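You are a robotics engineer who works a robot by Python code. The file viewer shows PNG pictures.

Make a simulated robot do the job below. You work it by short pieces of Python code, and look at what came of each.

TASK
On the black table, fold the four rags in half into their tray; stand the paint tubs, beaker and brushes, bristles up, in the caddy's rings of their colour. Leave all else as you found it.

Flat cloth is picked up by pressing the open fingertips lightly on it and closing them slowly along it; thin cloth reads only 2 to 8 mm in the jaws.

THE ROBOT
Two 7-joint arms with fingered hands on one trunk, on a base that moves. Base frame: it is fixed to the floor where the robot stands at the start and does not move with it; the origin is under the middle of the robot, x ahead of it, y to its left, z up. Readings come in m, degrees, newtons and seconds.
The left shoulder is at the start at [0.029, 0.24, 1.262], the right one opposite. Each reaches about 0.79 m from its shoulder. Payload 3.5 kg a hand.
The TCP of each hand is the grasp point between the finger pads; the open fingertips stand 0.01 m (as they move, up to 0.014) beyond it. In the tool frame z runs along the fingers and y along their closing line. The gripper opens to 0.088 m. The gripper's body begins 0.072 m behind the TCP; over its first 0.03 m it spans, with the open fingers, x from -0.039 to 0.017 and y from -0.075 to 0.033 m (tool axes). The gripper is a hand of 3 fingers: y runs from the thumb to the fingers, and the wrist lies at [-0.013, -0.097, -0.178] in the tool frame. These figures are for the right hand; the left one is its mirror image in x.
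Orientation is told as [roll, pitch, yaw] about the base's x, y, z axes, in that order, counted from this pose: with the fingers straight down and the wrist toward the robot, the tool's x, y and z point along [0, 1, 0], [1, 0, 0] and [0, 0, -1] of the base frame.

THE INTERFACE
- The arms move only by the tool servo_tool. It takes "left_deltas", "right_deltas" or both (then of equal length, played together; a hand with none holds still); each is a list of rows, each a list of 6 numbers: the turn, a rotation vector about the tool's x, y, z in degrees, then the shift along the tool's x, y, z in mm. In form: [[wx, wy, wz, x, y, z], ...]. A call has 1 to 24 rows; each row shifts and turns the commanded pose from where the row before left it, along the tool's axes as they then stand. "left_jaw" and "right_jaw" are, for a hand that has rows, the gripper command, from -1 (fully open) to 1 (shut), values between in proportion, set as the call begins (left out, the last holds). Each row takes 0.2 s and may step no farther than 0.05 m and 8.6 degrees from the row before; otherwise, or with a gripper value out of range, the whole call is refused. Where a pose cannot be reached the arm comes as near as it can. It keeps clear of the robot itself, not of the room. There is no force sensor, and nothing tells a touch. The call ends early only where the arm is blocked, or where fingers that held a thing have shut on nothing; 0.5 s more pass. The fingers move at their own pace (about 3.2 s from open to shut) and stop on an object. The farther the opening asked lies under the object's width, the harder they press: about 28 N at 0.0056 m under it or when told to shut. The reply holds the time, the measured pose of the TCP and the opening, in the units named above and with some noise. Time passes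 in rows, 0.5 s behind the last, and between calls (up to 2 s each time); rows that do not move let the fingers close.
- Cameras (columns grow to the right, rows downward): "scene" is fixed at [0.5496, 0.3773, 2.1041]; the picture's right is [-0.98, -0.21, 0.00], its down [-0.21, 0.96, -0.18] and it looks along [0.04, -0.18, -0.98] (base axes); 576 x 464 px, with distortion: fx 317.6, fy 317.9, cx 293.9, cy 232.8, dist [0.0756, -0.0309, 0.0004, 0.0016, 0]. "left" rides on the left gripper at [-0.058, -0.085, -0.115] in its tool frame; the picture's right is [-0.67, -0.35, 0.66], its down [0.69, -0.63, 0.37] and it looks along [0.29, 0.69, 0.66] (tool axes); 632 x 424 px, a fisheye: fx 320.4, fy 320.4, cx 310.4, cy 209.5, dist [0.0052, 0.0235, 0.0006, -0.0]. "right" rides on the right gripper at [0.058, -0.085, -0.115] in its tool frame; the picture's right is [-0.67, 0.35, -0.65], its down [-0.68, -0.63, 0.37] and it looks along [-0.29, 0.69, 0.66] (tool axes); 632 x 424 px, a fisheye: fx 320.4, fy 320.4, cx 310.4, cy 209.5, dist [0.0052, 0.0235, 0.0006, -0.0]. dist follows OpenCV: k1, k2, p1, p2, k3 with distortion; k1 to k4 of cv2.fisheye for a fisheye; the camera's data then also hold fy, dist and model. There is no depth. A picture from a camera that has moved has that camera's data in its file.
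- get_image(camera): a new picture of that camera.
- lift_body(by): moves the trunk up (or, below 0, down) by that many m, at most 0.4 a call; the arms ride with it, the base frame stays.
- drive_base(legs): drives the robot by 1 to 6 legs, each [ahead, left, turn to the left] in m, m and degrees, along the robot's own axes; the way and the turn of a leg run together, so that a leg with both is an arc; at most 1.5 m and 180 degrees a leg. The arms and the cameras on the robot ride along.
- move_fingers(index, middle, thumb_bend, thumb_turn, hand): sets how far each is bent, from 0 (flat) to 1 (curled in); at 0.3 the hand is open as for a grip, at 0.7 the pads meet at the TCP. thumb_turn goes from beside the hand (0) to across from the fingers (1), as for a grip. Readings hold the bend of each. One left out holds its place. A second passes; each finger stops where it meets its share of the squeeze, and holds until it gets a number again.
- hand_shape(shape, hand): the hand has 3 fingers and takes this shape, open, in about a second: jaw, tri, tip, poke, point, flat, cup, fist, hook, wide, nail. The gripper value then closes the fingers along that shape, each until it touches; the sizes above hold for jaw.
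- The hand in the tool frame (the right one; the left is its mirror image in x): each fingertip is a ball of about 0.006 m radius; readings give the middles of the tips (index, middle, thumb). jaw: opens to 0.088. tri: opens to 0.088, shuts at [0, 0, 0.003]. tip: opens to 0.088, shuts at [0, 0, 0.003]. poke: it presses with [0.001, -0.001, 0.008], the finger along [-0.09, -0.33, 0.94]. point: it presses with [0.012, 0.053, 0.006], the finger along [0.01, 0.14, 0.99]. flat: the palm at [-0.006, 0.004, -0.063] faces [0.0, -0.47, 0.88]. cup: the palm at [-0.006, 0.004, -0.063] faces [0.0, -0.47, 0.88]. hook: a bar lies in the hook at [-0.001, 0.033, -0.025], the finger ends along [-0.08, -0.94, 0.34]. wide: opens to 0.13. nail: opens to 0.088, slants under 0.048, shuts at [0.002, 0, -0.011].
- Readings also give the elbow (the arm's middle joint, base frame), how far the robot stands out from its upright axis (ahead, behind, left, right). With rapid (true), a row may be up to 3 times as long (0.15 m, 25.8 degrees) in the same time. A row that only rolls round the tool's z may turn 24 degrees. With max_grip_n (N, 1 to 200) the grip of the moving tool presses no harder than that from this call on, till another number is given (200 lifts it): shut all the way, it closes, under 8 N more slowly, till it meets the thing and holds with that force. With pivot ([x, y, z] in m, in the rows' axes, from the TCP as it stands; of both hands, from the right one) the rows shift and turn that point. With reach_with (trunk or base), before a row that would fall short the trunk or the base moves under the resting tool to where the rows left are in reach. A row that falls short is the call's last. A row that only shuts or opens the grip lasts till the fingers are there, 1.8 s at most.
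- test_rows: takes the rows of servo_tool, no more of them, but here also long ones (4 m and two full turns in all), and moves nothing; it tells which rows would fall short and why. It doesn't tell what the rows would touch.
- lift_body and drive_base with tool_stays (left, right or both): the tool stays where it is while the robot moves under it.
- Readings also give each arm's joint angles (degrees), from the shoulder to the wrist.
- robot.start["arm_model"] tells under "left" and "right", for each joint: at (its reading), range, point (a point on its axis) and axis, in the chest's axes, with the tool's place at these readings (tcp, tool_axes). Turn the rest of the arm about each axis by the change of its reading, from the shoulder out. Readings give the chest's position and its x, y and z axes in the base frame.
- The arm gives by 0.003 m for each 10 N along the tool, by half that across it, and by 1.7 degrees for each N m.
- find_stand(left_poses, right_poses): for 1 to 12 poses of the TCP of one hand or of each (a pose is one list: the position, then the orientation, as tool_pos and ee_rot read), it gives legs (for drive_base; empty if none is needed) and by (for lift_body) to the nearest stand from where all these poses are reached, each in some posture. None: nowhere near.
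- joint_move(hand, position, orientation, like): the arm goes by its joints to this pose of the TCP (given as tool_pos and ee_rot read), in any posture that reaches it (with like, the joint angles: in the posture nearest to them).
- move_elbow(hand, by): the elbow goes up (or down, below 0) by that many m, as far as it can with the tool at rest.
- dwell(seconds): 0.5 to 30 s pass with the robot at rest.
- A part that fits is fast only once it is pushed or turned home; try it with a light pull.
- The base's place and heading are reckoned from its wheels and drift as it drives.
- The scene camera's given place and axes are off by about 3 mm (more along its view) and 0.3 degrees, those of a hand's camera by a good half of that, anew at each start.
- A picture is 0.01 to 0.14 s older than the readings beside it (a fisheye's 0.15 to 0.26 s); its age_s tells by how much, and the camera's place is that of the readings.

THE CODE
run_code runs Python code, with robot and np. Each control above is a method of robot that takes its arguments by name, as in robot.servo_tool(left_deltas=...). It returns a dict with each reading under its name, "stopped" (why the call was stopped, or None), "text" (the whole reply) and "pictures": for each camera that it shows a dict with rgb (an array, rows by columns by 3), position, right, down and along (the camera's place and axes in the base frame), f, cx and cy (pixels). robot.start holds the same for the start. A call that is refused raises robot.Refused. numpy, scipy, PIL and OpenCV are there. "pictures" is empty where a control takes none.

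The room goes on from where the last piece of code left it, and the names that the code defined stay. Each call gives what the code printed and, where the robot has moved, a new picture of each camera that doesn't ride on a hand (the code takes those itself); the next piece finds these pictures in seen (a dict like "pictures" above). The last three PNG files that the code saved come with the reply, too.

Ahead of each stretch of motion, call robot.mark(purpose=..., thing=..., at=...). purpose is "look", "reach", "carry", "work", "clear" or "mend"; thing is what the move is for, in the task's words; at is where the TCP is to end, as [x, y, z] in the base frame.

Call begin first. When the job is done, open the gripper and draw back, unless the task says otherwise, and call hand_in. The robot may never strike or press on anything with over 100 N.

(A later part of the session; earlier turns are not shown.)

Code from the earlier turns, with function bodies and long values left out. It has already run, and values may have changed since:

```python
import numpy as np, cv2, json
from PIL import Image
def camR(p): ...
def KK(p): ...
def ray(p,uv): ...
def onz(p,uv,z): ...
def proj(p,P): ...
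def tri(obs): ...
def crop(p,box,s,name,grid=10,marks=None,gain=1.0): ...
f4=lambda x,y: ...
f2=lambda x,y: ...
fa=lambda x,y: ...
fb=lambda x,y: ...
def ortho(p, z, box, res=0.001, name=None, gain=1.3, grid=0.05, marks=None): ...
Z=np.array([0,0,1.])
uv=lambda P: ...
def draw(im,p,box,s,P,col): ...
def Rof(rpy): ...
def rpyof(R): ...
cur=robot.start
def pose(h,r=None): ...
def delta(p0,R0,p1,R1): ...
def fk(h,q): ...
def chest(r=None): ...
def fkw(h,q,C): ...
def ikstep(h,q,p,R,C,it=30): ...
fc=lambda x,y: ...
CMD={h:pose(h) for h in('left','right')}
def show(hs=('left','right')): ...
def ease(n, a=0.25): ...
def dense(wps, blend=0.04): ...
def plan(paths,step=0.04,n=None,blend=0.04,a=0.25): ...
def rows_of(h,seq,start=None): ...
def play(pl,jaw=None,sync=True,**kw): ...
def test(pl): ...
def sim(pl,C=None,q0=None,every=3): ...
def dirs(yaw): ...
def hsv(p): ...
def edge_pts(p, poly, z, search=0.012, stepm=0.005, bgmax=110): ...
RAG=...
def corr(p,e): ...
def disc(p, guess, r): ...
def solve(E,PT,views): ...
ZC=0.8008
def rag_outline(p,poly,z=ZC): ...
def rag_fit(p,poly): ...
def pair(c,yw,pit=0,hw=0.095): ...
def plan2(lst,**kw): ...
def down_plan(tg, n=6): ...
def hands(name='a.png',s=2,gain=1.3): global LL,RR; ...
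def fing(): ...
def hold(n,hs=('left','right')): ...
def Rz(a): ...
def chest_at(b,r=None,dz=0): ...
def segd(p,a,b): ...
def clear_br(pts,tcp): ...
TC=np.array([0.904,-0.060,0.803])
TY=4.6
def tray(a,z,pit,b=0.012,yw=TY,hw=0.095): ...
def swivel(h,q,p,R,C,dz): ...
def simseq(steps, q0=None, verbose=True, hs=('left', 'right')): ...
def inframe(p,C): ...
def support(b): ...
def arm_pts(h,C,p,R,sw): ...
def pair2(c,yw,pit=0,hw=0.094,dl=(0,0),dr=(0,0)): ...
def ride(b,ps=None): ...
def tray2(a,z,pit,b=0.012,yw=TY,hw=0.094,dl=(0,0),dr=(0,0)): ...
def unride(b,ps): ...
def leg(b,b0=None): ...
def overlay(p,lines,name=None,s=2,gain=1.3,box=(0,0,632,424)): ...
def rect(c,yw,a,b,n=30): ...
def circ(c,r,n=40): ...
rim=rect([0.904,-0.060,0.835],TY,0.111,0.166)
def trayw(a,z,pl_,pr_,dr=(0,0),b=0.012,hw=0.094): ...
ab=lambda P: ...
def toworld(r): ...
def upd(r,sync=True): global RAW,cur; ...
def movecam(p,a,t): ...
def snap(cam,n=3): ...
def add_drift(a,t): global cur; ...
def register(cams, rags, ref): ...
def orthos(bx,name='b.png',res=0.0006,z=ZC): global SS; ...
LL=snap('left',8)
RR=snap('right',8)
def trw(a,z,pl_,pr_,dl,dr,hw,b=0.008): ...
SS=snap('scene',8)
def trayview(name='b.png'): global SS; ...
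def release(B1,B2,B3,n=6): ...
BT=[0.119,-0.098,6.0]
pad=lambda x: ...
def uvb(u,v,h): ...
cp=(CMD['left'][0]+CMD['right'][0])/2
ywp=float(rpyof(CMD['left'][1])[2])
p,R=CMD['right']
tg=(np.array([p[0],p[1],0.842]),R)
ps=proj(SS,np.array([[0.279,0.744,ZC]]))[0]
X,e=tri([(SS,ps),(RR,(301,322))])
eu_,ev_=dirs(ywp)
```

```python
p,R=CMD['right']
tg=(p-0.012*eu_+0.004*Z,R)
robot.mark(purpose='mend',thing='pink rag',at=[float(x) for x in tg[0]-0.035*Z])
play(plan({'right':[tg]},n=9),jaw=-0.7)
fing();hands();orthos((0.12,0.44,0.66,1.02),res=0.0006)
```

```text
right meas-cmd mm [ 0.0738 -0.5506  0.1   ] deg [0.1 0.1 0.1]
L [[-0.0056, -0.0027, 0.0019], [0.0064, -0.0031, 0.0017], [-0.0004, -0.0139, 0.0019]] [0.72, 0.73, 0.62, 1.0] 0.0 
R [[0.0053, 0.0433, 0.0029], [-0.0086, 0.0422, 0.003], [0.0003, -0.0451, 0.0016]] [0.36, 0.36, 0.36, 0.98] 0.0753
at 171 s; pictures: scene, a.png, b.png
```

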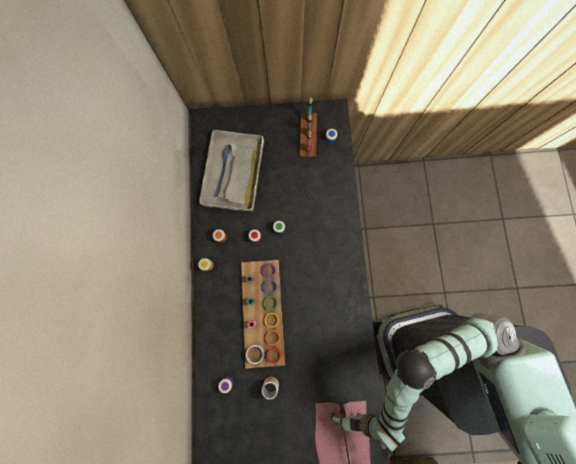

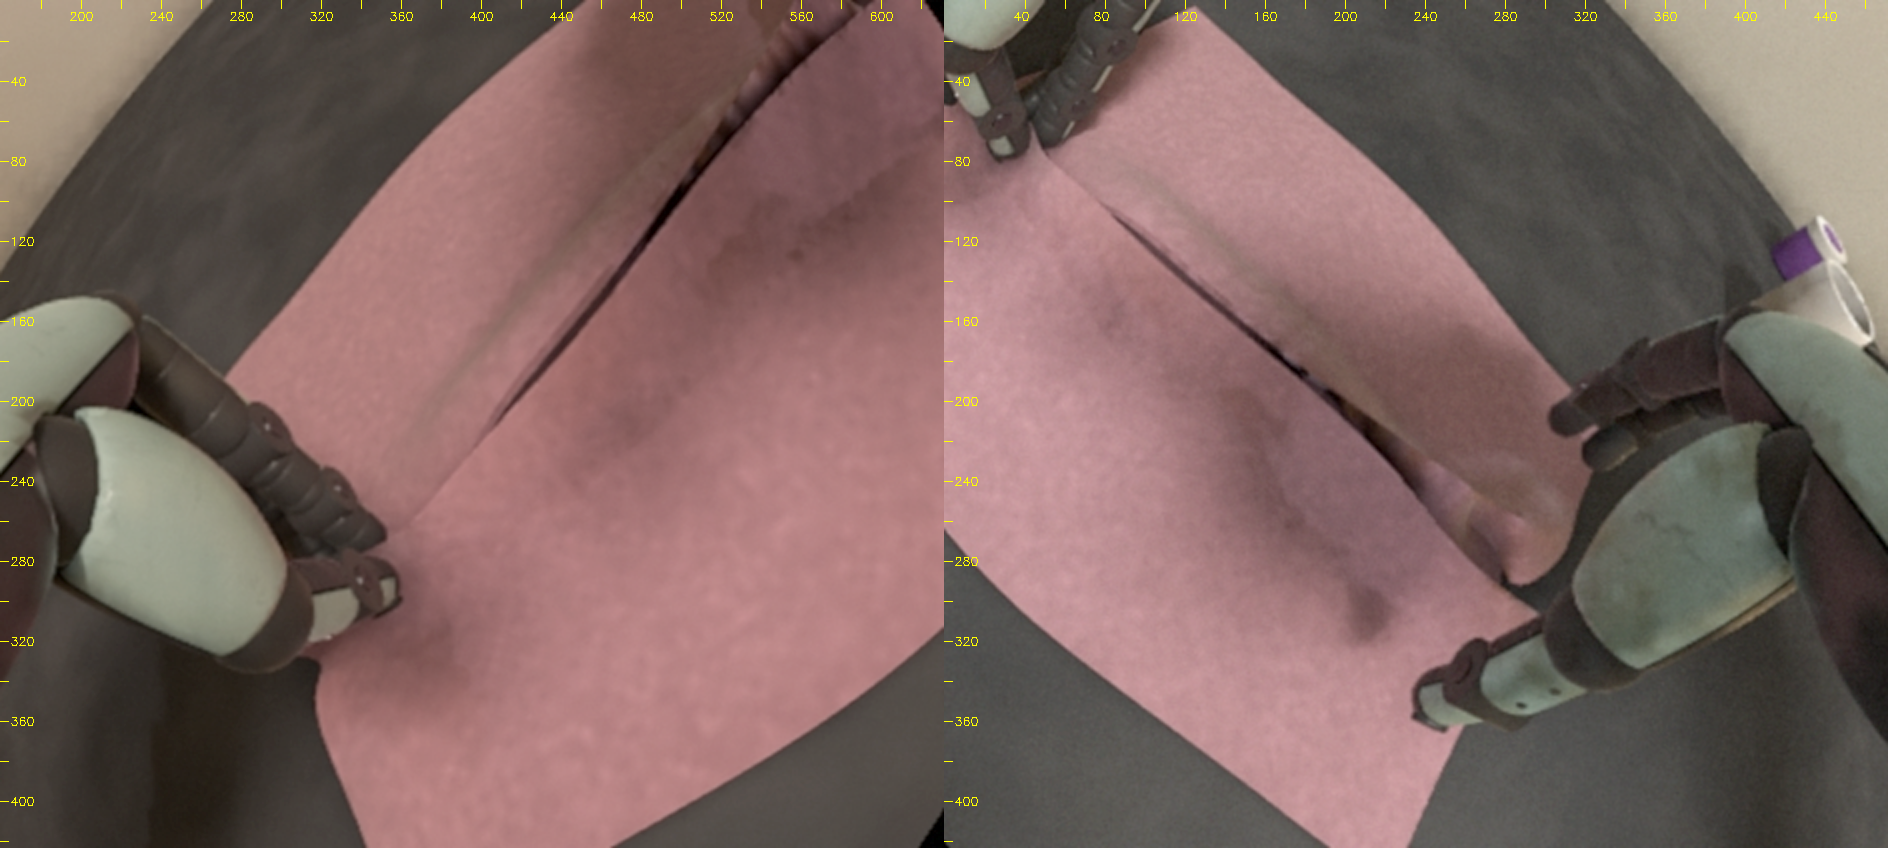

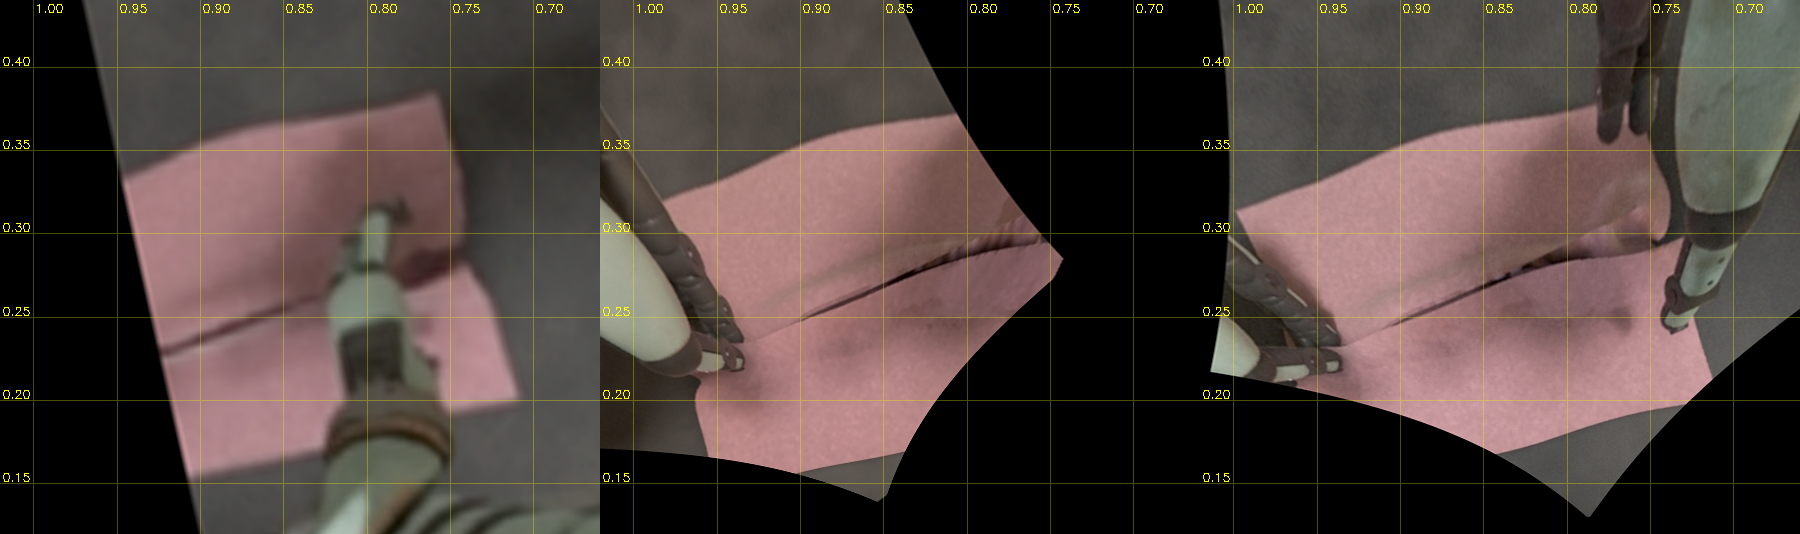

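```python
p,R=CMD['right']
pt=np.array([cp[0],cp[1],0])-0.091*ev_-0.009*eu_;pt[2]=0.8102
play(down_plan({'right':(pt,R)},n=5),jaw=-0.3)
play(hold(1,('right',)),jaw=1,max_grip_n=17)
play(hold(4,('right',)))
fing();hands();orthos((0.12,0.44,0.66,1.02),res=0.0006)
```

```text
right meas-cmd mm [0.19   0.3225 1.    ] deg [0.1 0.1 0. ]
right meas-cmd mm [-0.11   -0.3775  0.4   ] deg [0.1 0.1 0.1]
right meas-cmd mm [-0.01   -0.4775  0.4   ] deg [0.1 0.1 0. ]
L [[-0.0056, -0.0027, 0.0019], [0.0064, -0.0031, 0.0017], [-0.0004, -0.0139, 0.0019]] [0.72, 0.73, 0.62, 1.0] 0.0 
R [[0.0049, 0.0, 0.0026], [-0.0089, 0.0037, 0.0016], [-0.0005, -0.0125, 0.0019]] [0.71, 0.71, 0.64, 1.0] 0.0003
at 177 s; pictures: scene, a.png, b.png
```

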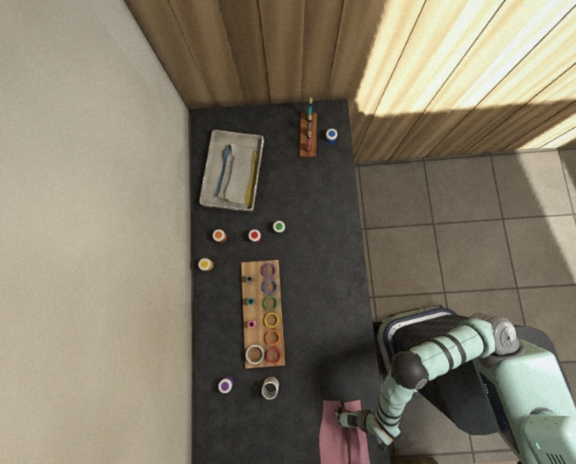

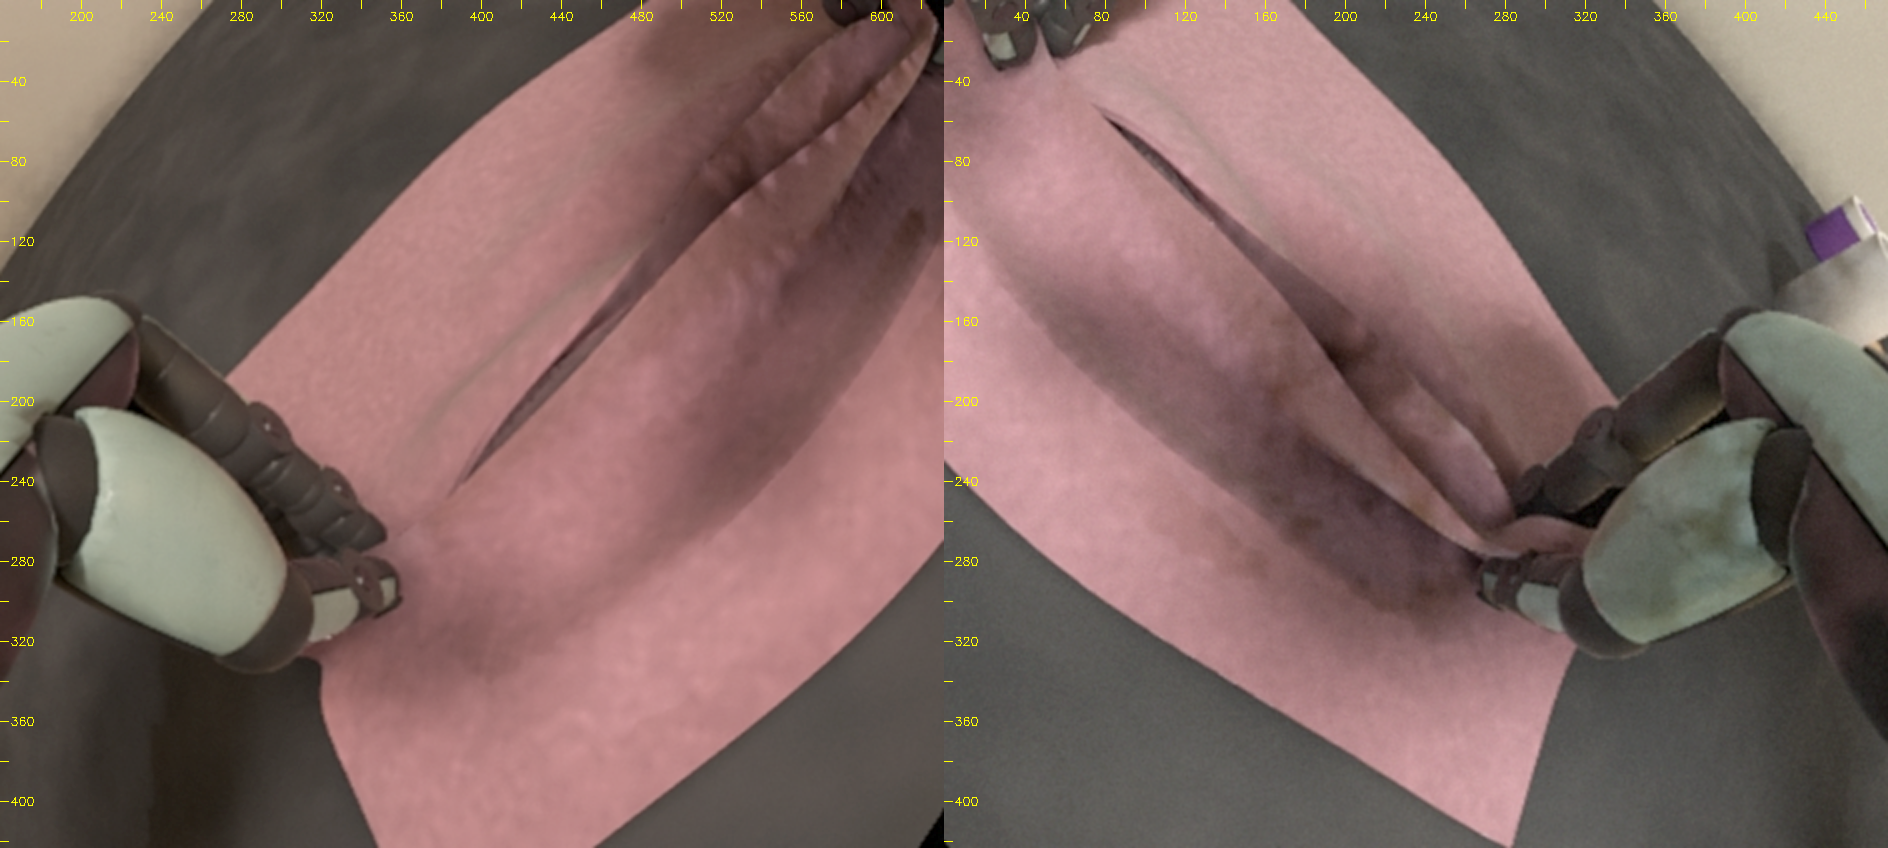

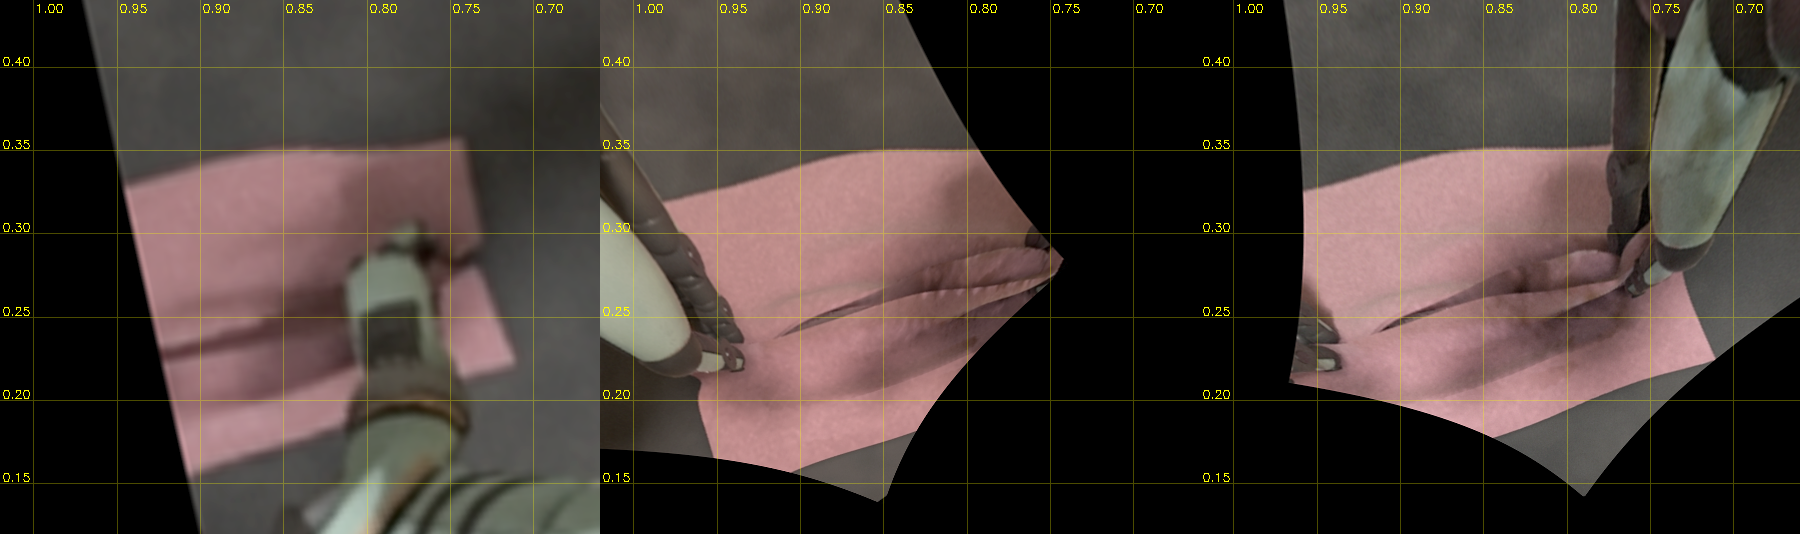

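```python
c0=np.array([cp[0],cp[1],0])-0.01*eu_
DL=(0.006,0.007);DR=(0.004,-0.007)
w1=pair2(c0+0.85*Z,ywp,-3,hw=0.092,dl=DL,dr=DR)
w2=pair2(c0+0.02*eu_+0.955*Z,ywp,-4,hw=0.092,dl=DL,dr=DR)
pl=plan2([w1,w2],step=0.02)
sim(pl,every=4)
car=trw(-0.11,0.205,-3,-3,DL,DR,0.092); pre=unride(BT,car)
print(pre, leg(BT))
```

```text
left 0 tcp [0.237 0.942 0.816] elb [-0.129  1.037  0.966] v 1.029 q [ 65.  49. -48.  98.  65. -82.  71.] err 0.0000
left 4 tcp [0.239 0.944 0.886] elb [-0.123  1.046  1.   ] v 1.036 q [ 71.  52. -46. 101.  74. -89.  74.] err 0.0000
left 8 tcp [0.251 0.947 0.955] elb [-0.105  1.044  1.037] v 1.03 q [ 79.  53. -44.  98.  83. -95.  73.] err 0.0000
left 9 tcp [0.253 0.948 0.962] elb [-0.103  1.044  1.041] v 1.029 q [ 80.  53. -44.  98.  83. -96.  73.] err 0.0001
right 0 tcp [0.279 0.765 0.816] elb [0.203 0.513 1.185] v 0.432 q [ 124.   28. -123.   96.   82.  -64.  137.] err 0.0000
right 4 tcp [0.289 0.767 0.879] elb [0.195 0.496 1.225] v 0.418 q [ 131.   32. -121.   98.   88.  -65.  132.] err 0.0000
right 8 tcp [0.3   0.77  0.942] elb [0.186 0.478 1.254] v 0.403 q [ 136.   36. -119.   96.   97.  -67.  123.] err 0.0000
right 9 tcp [0.301 0.77  0.948] elb [0.185 0.476 1.256] v 0.402 q [ 136.   36. -118.   96.   98.  -67.  122.] err 0.0001
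{'left': (array([0.3374, 0.8843, 1.015 ]), array([[-0.4264,  0.9033,  0.0473],
       [ 0.9045,  0.4258,  0.0223],
       [ 0.    ,  0.0523, -0.9986]])), 'right': (array([0.4141, 0.717 , 1.001 ]), array([[-0.4264,  0.9033,  0.0473],
       [ 0.9045,  0.4258,  0.0223],
       [ 0.    ,  0.0523, -0.9986]]))} [0.177, -0.7054, -20.64]
at 177 s; pictures: none, as the robot has not moved
```

```python
def arc(lg,b0=None,n=10):
    b0=b0 or cur['robot x, y, heading'];out=[];x=np.array([b0[0],b0[1],0.]);th=b0[2];N=n*20
    for i in range(N):
        x=x+Rz(th+lg[2]/N/2)@np.array([lg[0],lg[1],0])/N;th+=lg[2]/N
        if (i+1)%20==0: out.append([x[0],x[1],th])
    return out
BT2=[BT[0]-0.004,BT[1]+0.007,BT[2]]
for b in arc(leg(BT2)):
    rr=ride(b,pre);print(np.round(b,3),'sup %.3f'%support(b),rr['left'][0].round(3),rr['right'][0].round(3))
pl=plan2([w1,w2,pre],step=0.028,blend=0.04)
o=sim(pl,every=5)
robot.mark(purpose='carry',thing='pink rag',at=[float(x) for x in (car['left'][0]+car['right'][0])/2])
play(pl);fing();hands()
```

```text
[-0.201  0.471 24.576] sup 0.161 [0.396 0.808 1.015] [0.466 0.638 1.001]
[-0.157  0.414 22.512] sup 0.185 [0.452 0.729 1.015] [0.516 0.557 1.001]
[-0.115  0.355 20.448] sup 0.206 [0.504 0.648 1.015] [0.563 0.474 1.001]
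[-0.076  0.295 18.384] sup 0.225 [0.554 0.566 1.015] [0.606 0.389 1.001]
[-0.038  0.234 16.32 ] sup 0.241 [0.601 0.482 1.015] [0.647 0.303 1.001]
[-0.003  0.171 14.256] sup 0.257 [0.645 0.396 1.015] [0.684 0.216 1.001]
[ 0.03   0.107 12.192] sup 0.271 [0.686 0.308 1.015] [0.718 0.127 1.001]
[ 0.061  0.042 10.128] sup 0.283 [0.723 0.22  1.015] [0.749 0.037 1.001]
[ 0.089 -0.024  8.064] sup 0.294 [0.757 0.13  1.015] [ 0.777 -0.053  1.001]
[ 0.115 -0.091  6.   ] sup 0.302 [0.788 0.038 1.015] [ 0.801 -0.145  1.001]
left 0 tcp [0.237 0.942 0.818] elb [-0.129  1.037  0.967] v 1.03 q [ 65.  49. -48.  98.  66. -83.  71.] err 0.0000
left 5 tcp [0.251 0.945 0.942] elb [-0.106  1.044  1.03 ] v 1.029 q [ 78.  53. -44.  99.  81. -94.  74.] err 0.0000
left 10 tcp [0.331 0.889 1.011] elb [-0.016  0.969  1.084] v 0.932 q [  96.   36.  -49.   75.   83. -104.   83.] err 0.0000
left 11 tcp [0.337 0.884 1.015] elb [-0.01   0.961  1.088] v 0.923 q [  98.   34.  -50.   73.   83. -105.   83.] err 0.0000
right 0 tcp [0.28  0.765 0.819] elb [0.203 0.513 1.187] v 0.432 q [ 124.   28. -122.   96.   82.  -64.  137.] err 0.0001
right 5 tcp [0.307 0.766 0.941] elb [0.189 0.474 1.252] v 0.399 q [ 135.   37. -119.   96.   96.  -66.  122.] err 0.0000
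right 10 tcp [0.407 0.72  0.998] elb [0.215 0.404 1.24 ] v 0.324 q [ 130.   51. -114.   84.  102.  -60.   84.] err 0.0000
right 11 tcp [0.414 0.717 1.001] elb [0.217 0.401 1.238] v 0.321 q [ 130.   51. -113.   83.  103.  -59.   81.] err 0.0000
left meas-cmd mm [ 0.5932 -0.2758 -0.2   ] deg [ 0.2 -0.   0. ]
right meas-cmd mm [-0.6573 -0.5895 -0.1   ] deg [ 0.2 -0.   0. ]
L [[-0.0056, -0.0027, 0.0019], [0.0064, -0.0031, 0.0017], [-0.0001, -0.014, 0.0019]] [0.72, 0.73, 0.62, 1.0] 0.0 
R [[0.0049, 0.0, 0.0026], [-0.0089, 0.0037, 0.0016], [-0.0005, -0.0125, 0.0019]] [0.71, 0.71, 0.64, 1.0] 0.0003
at 180 s; pictures: scene, a.png
```

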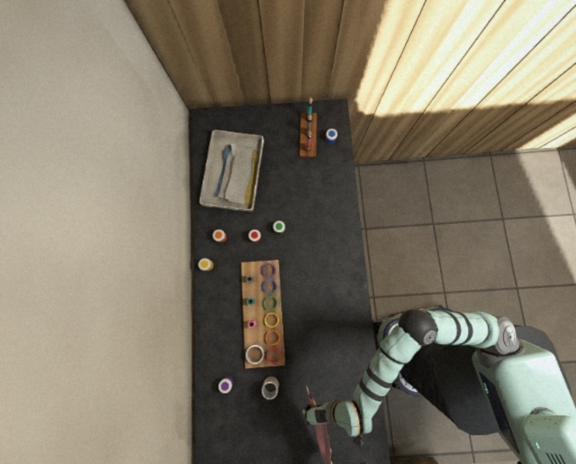

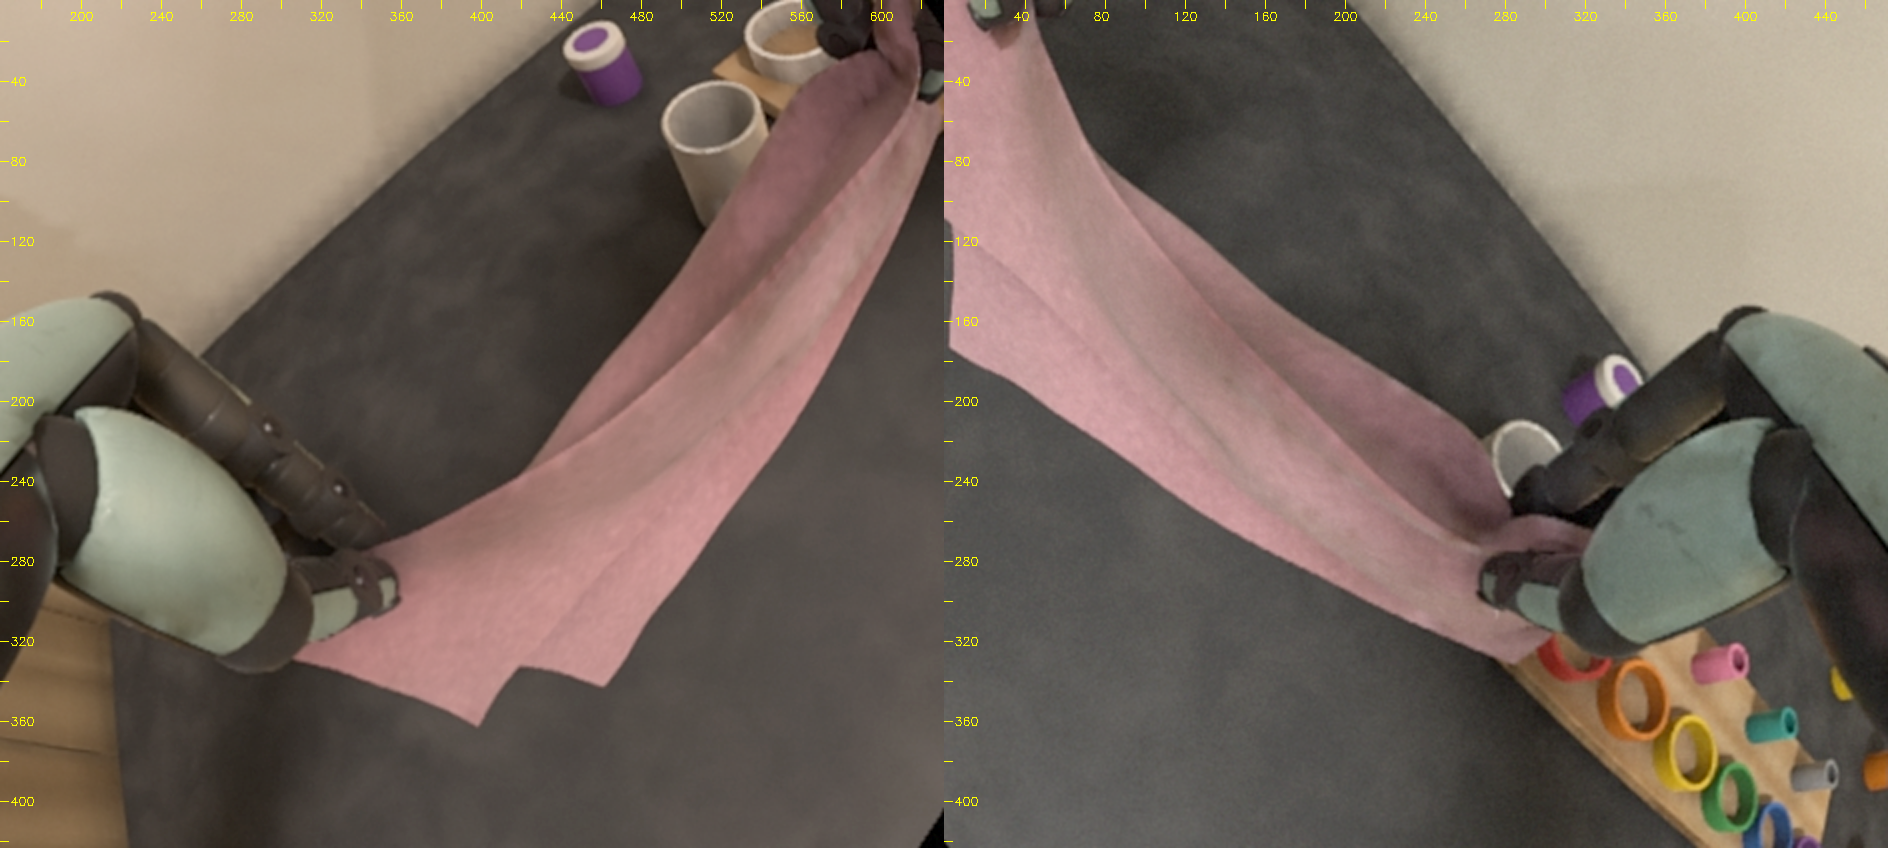

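```python
Lc5,Rc5=LL,RR
eu2,ev2=dirs(rpyof(CMD['left'][1])[2])
def onplane(p,px,P0,n):
    d=ray(p,px)[0];o=np.array(p['position']);return o+d*((P0-o)@n)/(d@n)
P0=CMD['left'][0]-0.008*eu2
for nm,px in dict(near=(398,361),far=(461,342)).items():
    X=onplane(LL,px,P0,eu2)-P0;print(nm,'ev %.3f z %.3f'%(X@ev2,X[2]))
    for L_ in (0.07,0.085,0.1,0.115):
        X=onz(LL,px,P0[2]-L_)[0] if np.ndim(onz(LL,px,P0[2]-L_))>1 else onz(LL,px,P0[2]-L_)
        print('   L',L_,'eu %.3f ev %.3f'%((X-P0)@eu2,(X-P0)@ev2),'in right',proj(RR,np.array([X]))[0].round(0))
Image.fromarray(np.hstack([crop(RR,(0,0,160,240),4,None,gain=1.3,grid=10),crop(LL,(380,180,632,420),4,None,gain=1.3,grid=10)])).save('a.png')
```

```text
near ev 0.058 z -0.159
   L 0.07 eu -0.027 ev 0.020 in right [-29.  87.]
   L 0.085 eu -0.022 ev 0.026 in right [-25.  94.]
   L 0.1 eu -0.018 ev 0.033 in right [-22. 100.]
   L 0.115 eu -0.013 ev 0.039 in right [-19. 105.]
far ev 0.019 z -0.244
   L 0.07 eu -0.040 ev -0.018 in right [-15. 142.]
   L 0.085 eu -0.037 ev -0.015 in right [-11. 150.]
   L 0.1 eu -0.033 ev -0.012 in right [ -7. 157.]
   L 0.115 eu -0.030 ev -0.009 in right [ -3. 163.]
at 180 s; pictures: a.png
```

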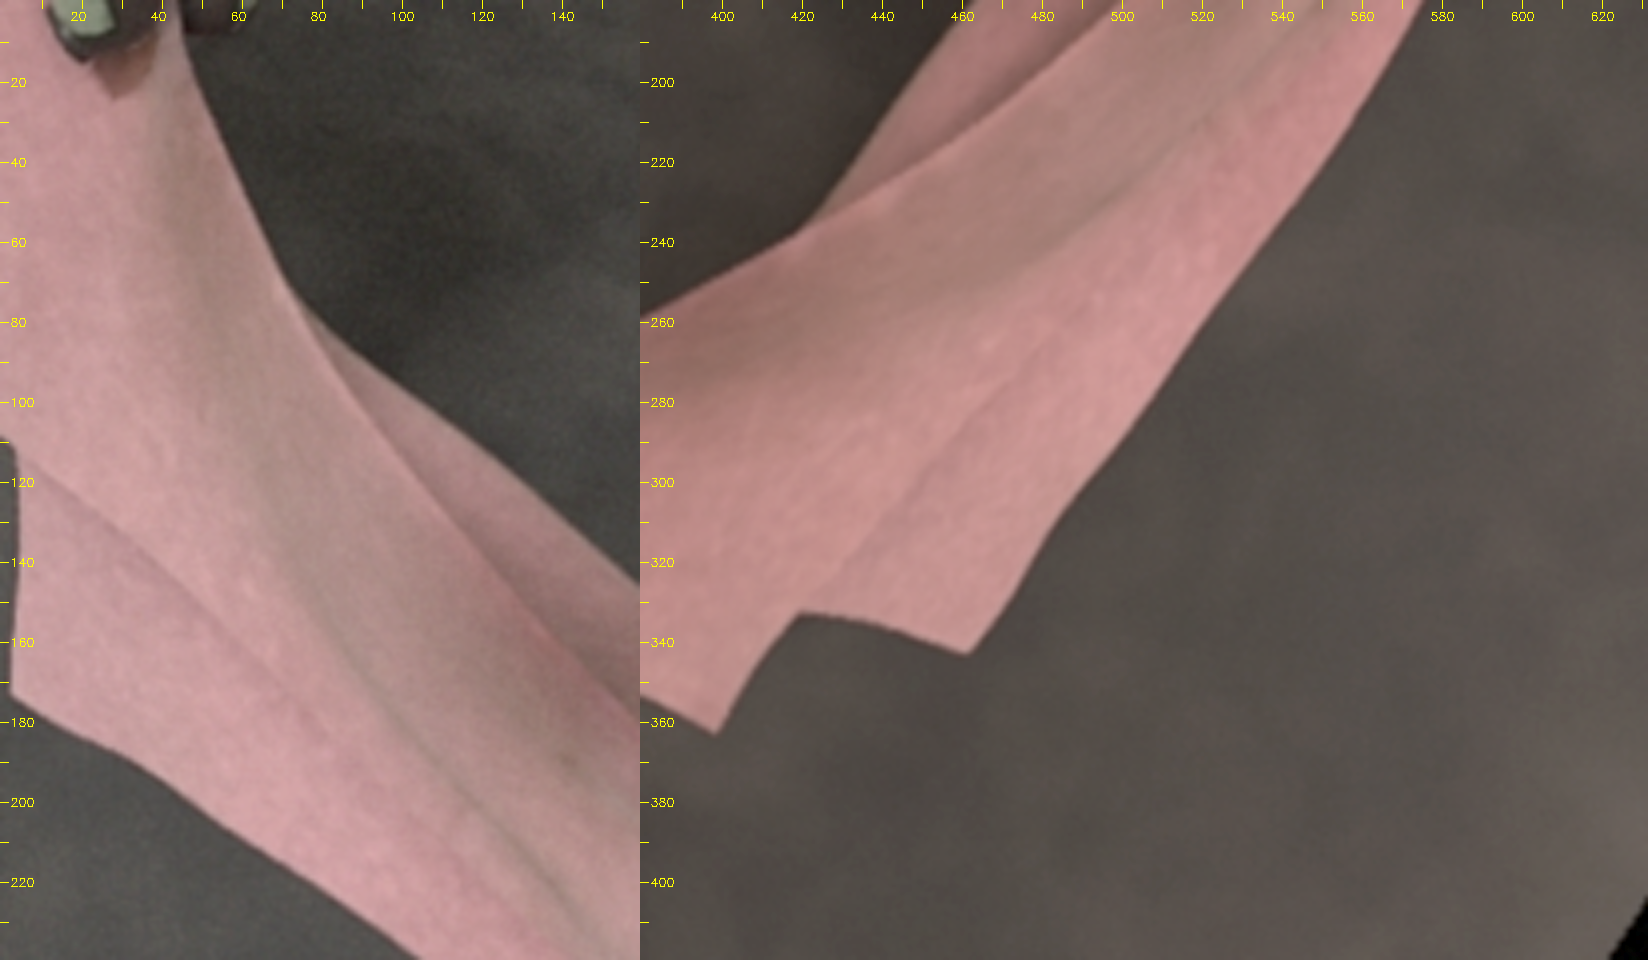

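```python
upd(robot.drive_base(legs=[leg(BT2)]));show();fing()
LL=snap('left');RR=snap('right')
Image.fromarray(np.hstack([overlay(LL,[rim],box=(160,0,632,424)),overlay(RR,[rim],box=(0,0,472,424))])).save('a.png')
trayview()
for h in CMD: print(h,ab(CMD[h][0]))
```

```text
left [0.7923, 0.032, 1.015] [0.1, -3.1, 3.84] gap 0.0 elb [0.494, 0.231, 1.093] q [97.6, 34.8, -50.2, 74.0, 83.0, -104.5, 83.9]
right [0.8021, -0.1513, 1.0011] [0.1, -3.1, 3.94] gap 0.0003 elb [0.5, -0.379, 1.24] q [129.8, 51.4, -112.3, 83.9, 102.2, -60.0, 82.7]
t 184.3 base [0.1225, -0.0887, np.float64(5.34)] chest [0.1658, -0.0847, 1.0767] pitch 13.5 [-0.159, 0.296] [0.71, 0.26, 0.36, 0.4]
L [[-0.0056, -0.0027, 0.0019], [0.0064, -0.0031, 0.0017], [-0.0001, -0.014, 0.0019]] [0.72, 0.73, 0.62, 1.0] 0.0 
R [[0.0049, 0.0, 0.0026], [-0.0089, 0.0037, 0.0016], [-0.0017, -0.0118, 0.0027]] [0.71, 0.71, 0.64, 1.0] 0.0003
left [[-0.104  0.101  0.212]]
right [[-0.109 -0.083  0.198]]
at 185 s; pictures: scene, a.png, b.png
```

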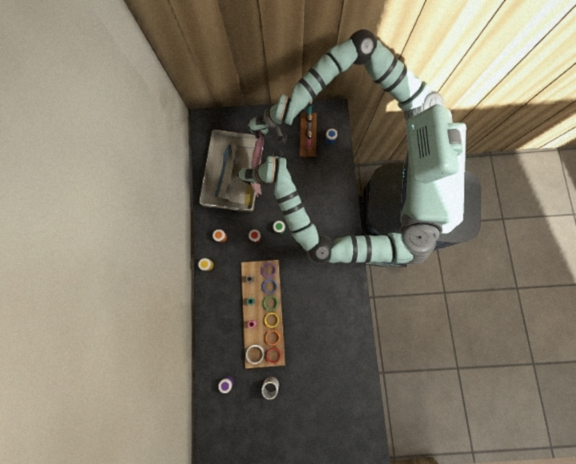

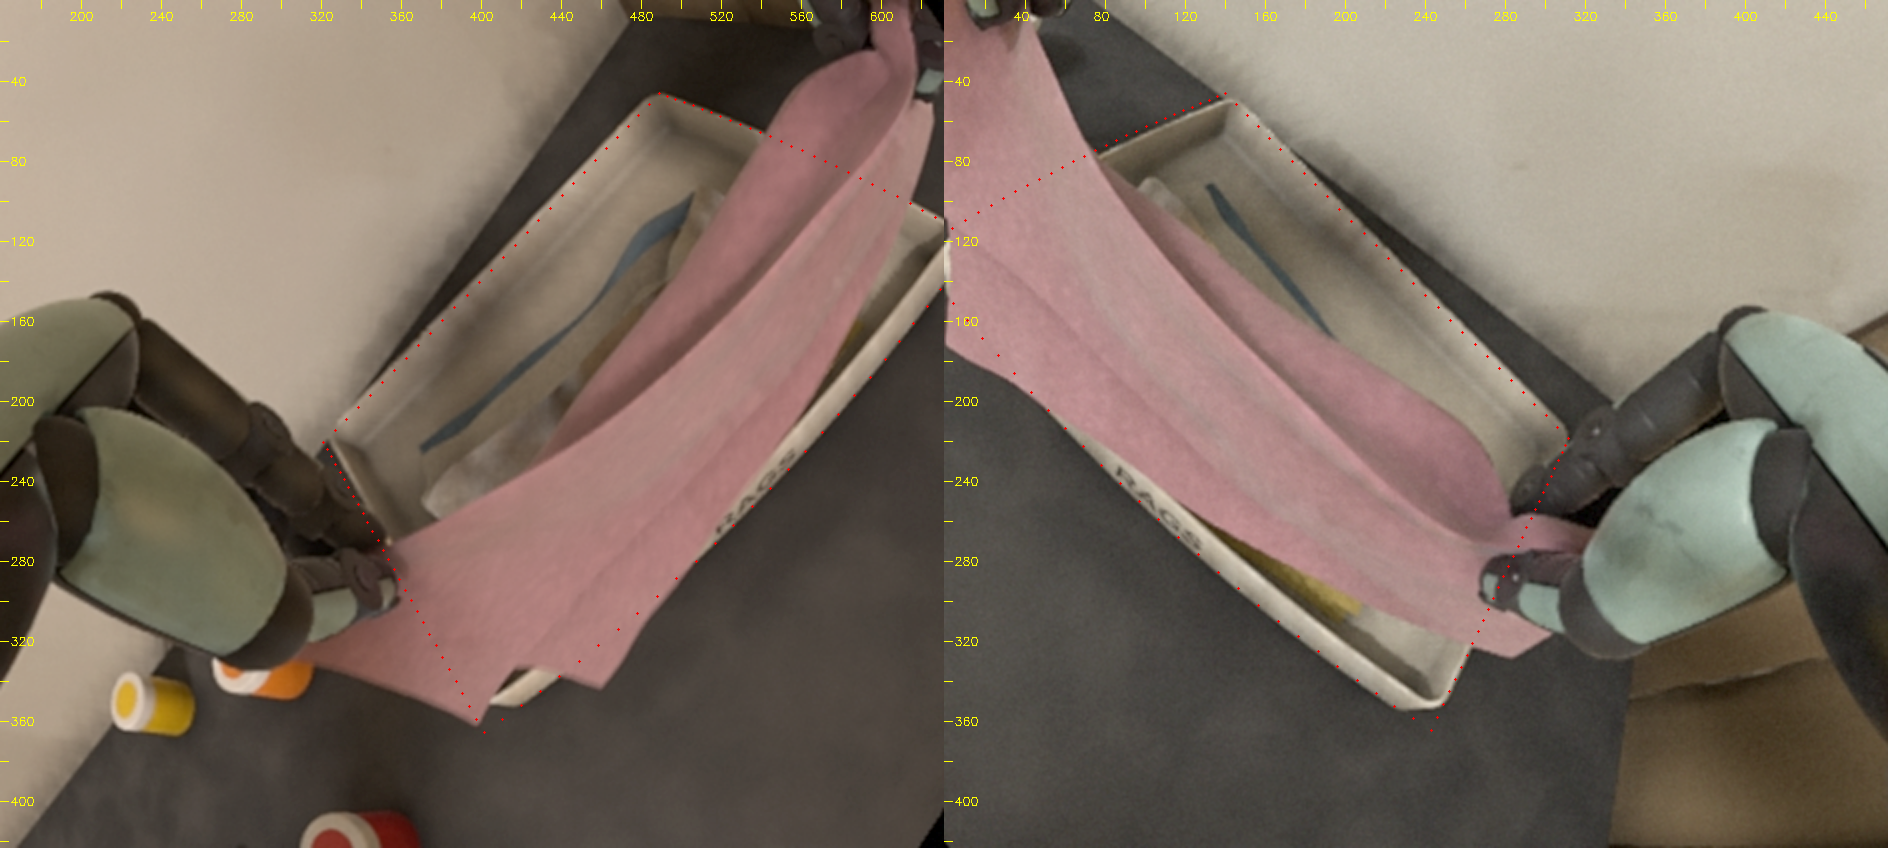

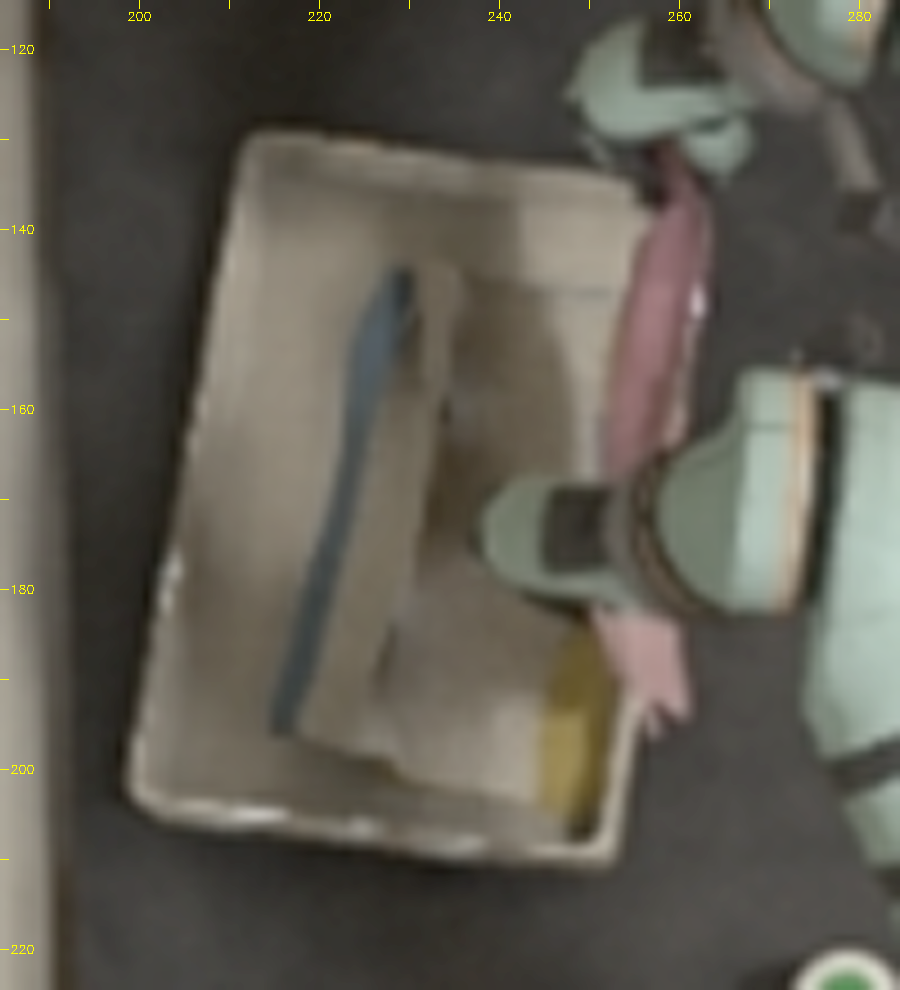

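```python
for nm,obs in dict(far=[(LL,(459.5,343)),(RR,(1,172))],far3=[(LL,(459.5,343)),(RR,(1,172)),(SS,(261.3,194.3))],nearA=[(LL,(398,361)),(SS,(257.2,196.3))],nearB=[(LL,(398,361)),(SS,(261.3,194.3))]).items():
    X,e=tri(obs);print(nm,ab(X),np.round(e,4),proj(SS,np.array([X])))
for L_ in (0.05,0.065,0.08,0.1):
    X=onz(RR,(283,328),CMD['right'][0][2]-L_);X=np.array(X).reshape(-1,3)[0];print(L_,ab(X),proj(SS,np.array([X])),proj(LL,np.array([X])))
crop(LL,(500,0,632,240),4,'a.png',gain=1.3,grid=10);
```

```text
far [[-0.135  0.1    0.066]] [0. 0.] [[259.2949 193.728 ]]
far3 [[-0.137  0.1    0.066]] [0.0028 0.0028 0.0055] [[259.9778 193.8661]]
nearA [[-0.135  0.128  0.124]] [0.0017 0.0017] [[256.7719 196.1471]]
nearB [[-0.146  0.122  0.142]] [0.0075 0.0075] [[259.4445 193.5408]]
0.05 [[-0.113 -0.121  0.148]] [[259.8198 132.0673]] [[632.4235  54.8294]]
0.065 [[-0.105 -0.13   0.133]] [[258.5051 131.5661]] [[627.6674  59.0585]]
0.08 [[-0.097 -0.139  0.118]] [[257.2242 131.0776]] [[623.5534  62.701 ]]
0.1 [[-0.086 -0.151  0.098]] [[255.5665 130.4451]] [[618.8616  66.837 ]]
at 185 s; pictures: a.png
```

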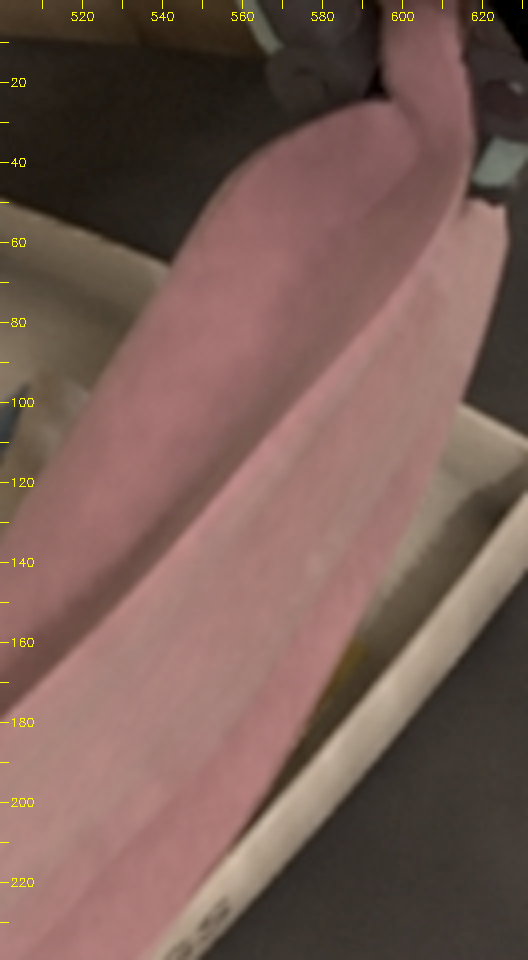

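```python
def LR(al,zl,pl_,ar,zr,pr_,b=0.004,hw=0.092):
    eu,ev=dirs(TY);hw2=np.sqrt(hw**2-((al-ar)/2)**2-((zl-zr)/2)**2*0)
    return {'left':(TC+al*eu+(b+hw2)*ev+zl*Z,Rof([0,pl_,TY])),'right':(TC+ar*eu+(b-hw2)*ev+zr*Z,Rof([0,pr_,TY]))}
A0=LR(-0.062,0.188,-6,-0.088,0.168,-1)
A1=LR(-0.062,0.125,-6,-0.088,0.103,-1)
pl=plan2([A0,A1],step=0.02,blend=0.02)
sim(pl,every=20)
play(pl);hands();trayview()
```

```text
left 0 tcp [0.799 0.032 1.011] elb [0.499 0.228 1.088] v 0.073 q [  97.   34.  -50.   72.   81. -102.   82.] err 0.0000
left 6 tcp [0.835 0.03  0.928] elb [0.5   0.213 1.047] v 0.058 q [ 92.  29. -54.  64.  67. -87.  77.] err 0.0001
right 0 tcp [ 0.806 -0.152  0.995] elb [ 0.509 -0.374  1.233] v -0.506 q [ 128.   51. -112.   82.  102.  -59.   81.] err 0.0002
right 6 tcp [ 0.823 -0.154  0.906] elb [ 0.532 -0.361  1.186] v -0.5 q [ 119.   46. -114.   78.   95.  -51.   81.] err 0.0001
left meas-cmd mm [-0.1746 -0.8983  0.    ] deg [ 0.2  0.1 -0.2]
right meas-cmd mm [ 0.5331 -1.1461 -0.9   ] deg [-0.1 -0.4 -0.2]
at 187 s; pictures: scene, a.png, b.png
```

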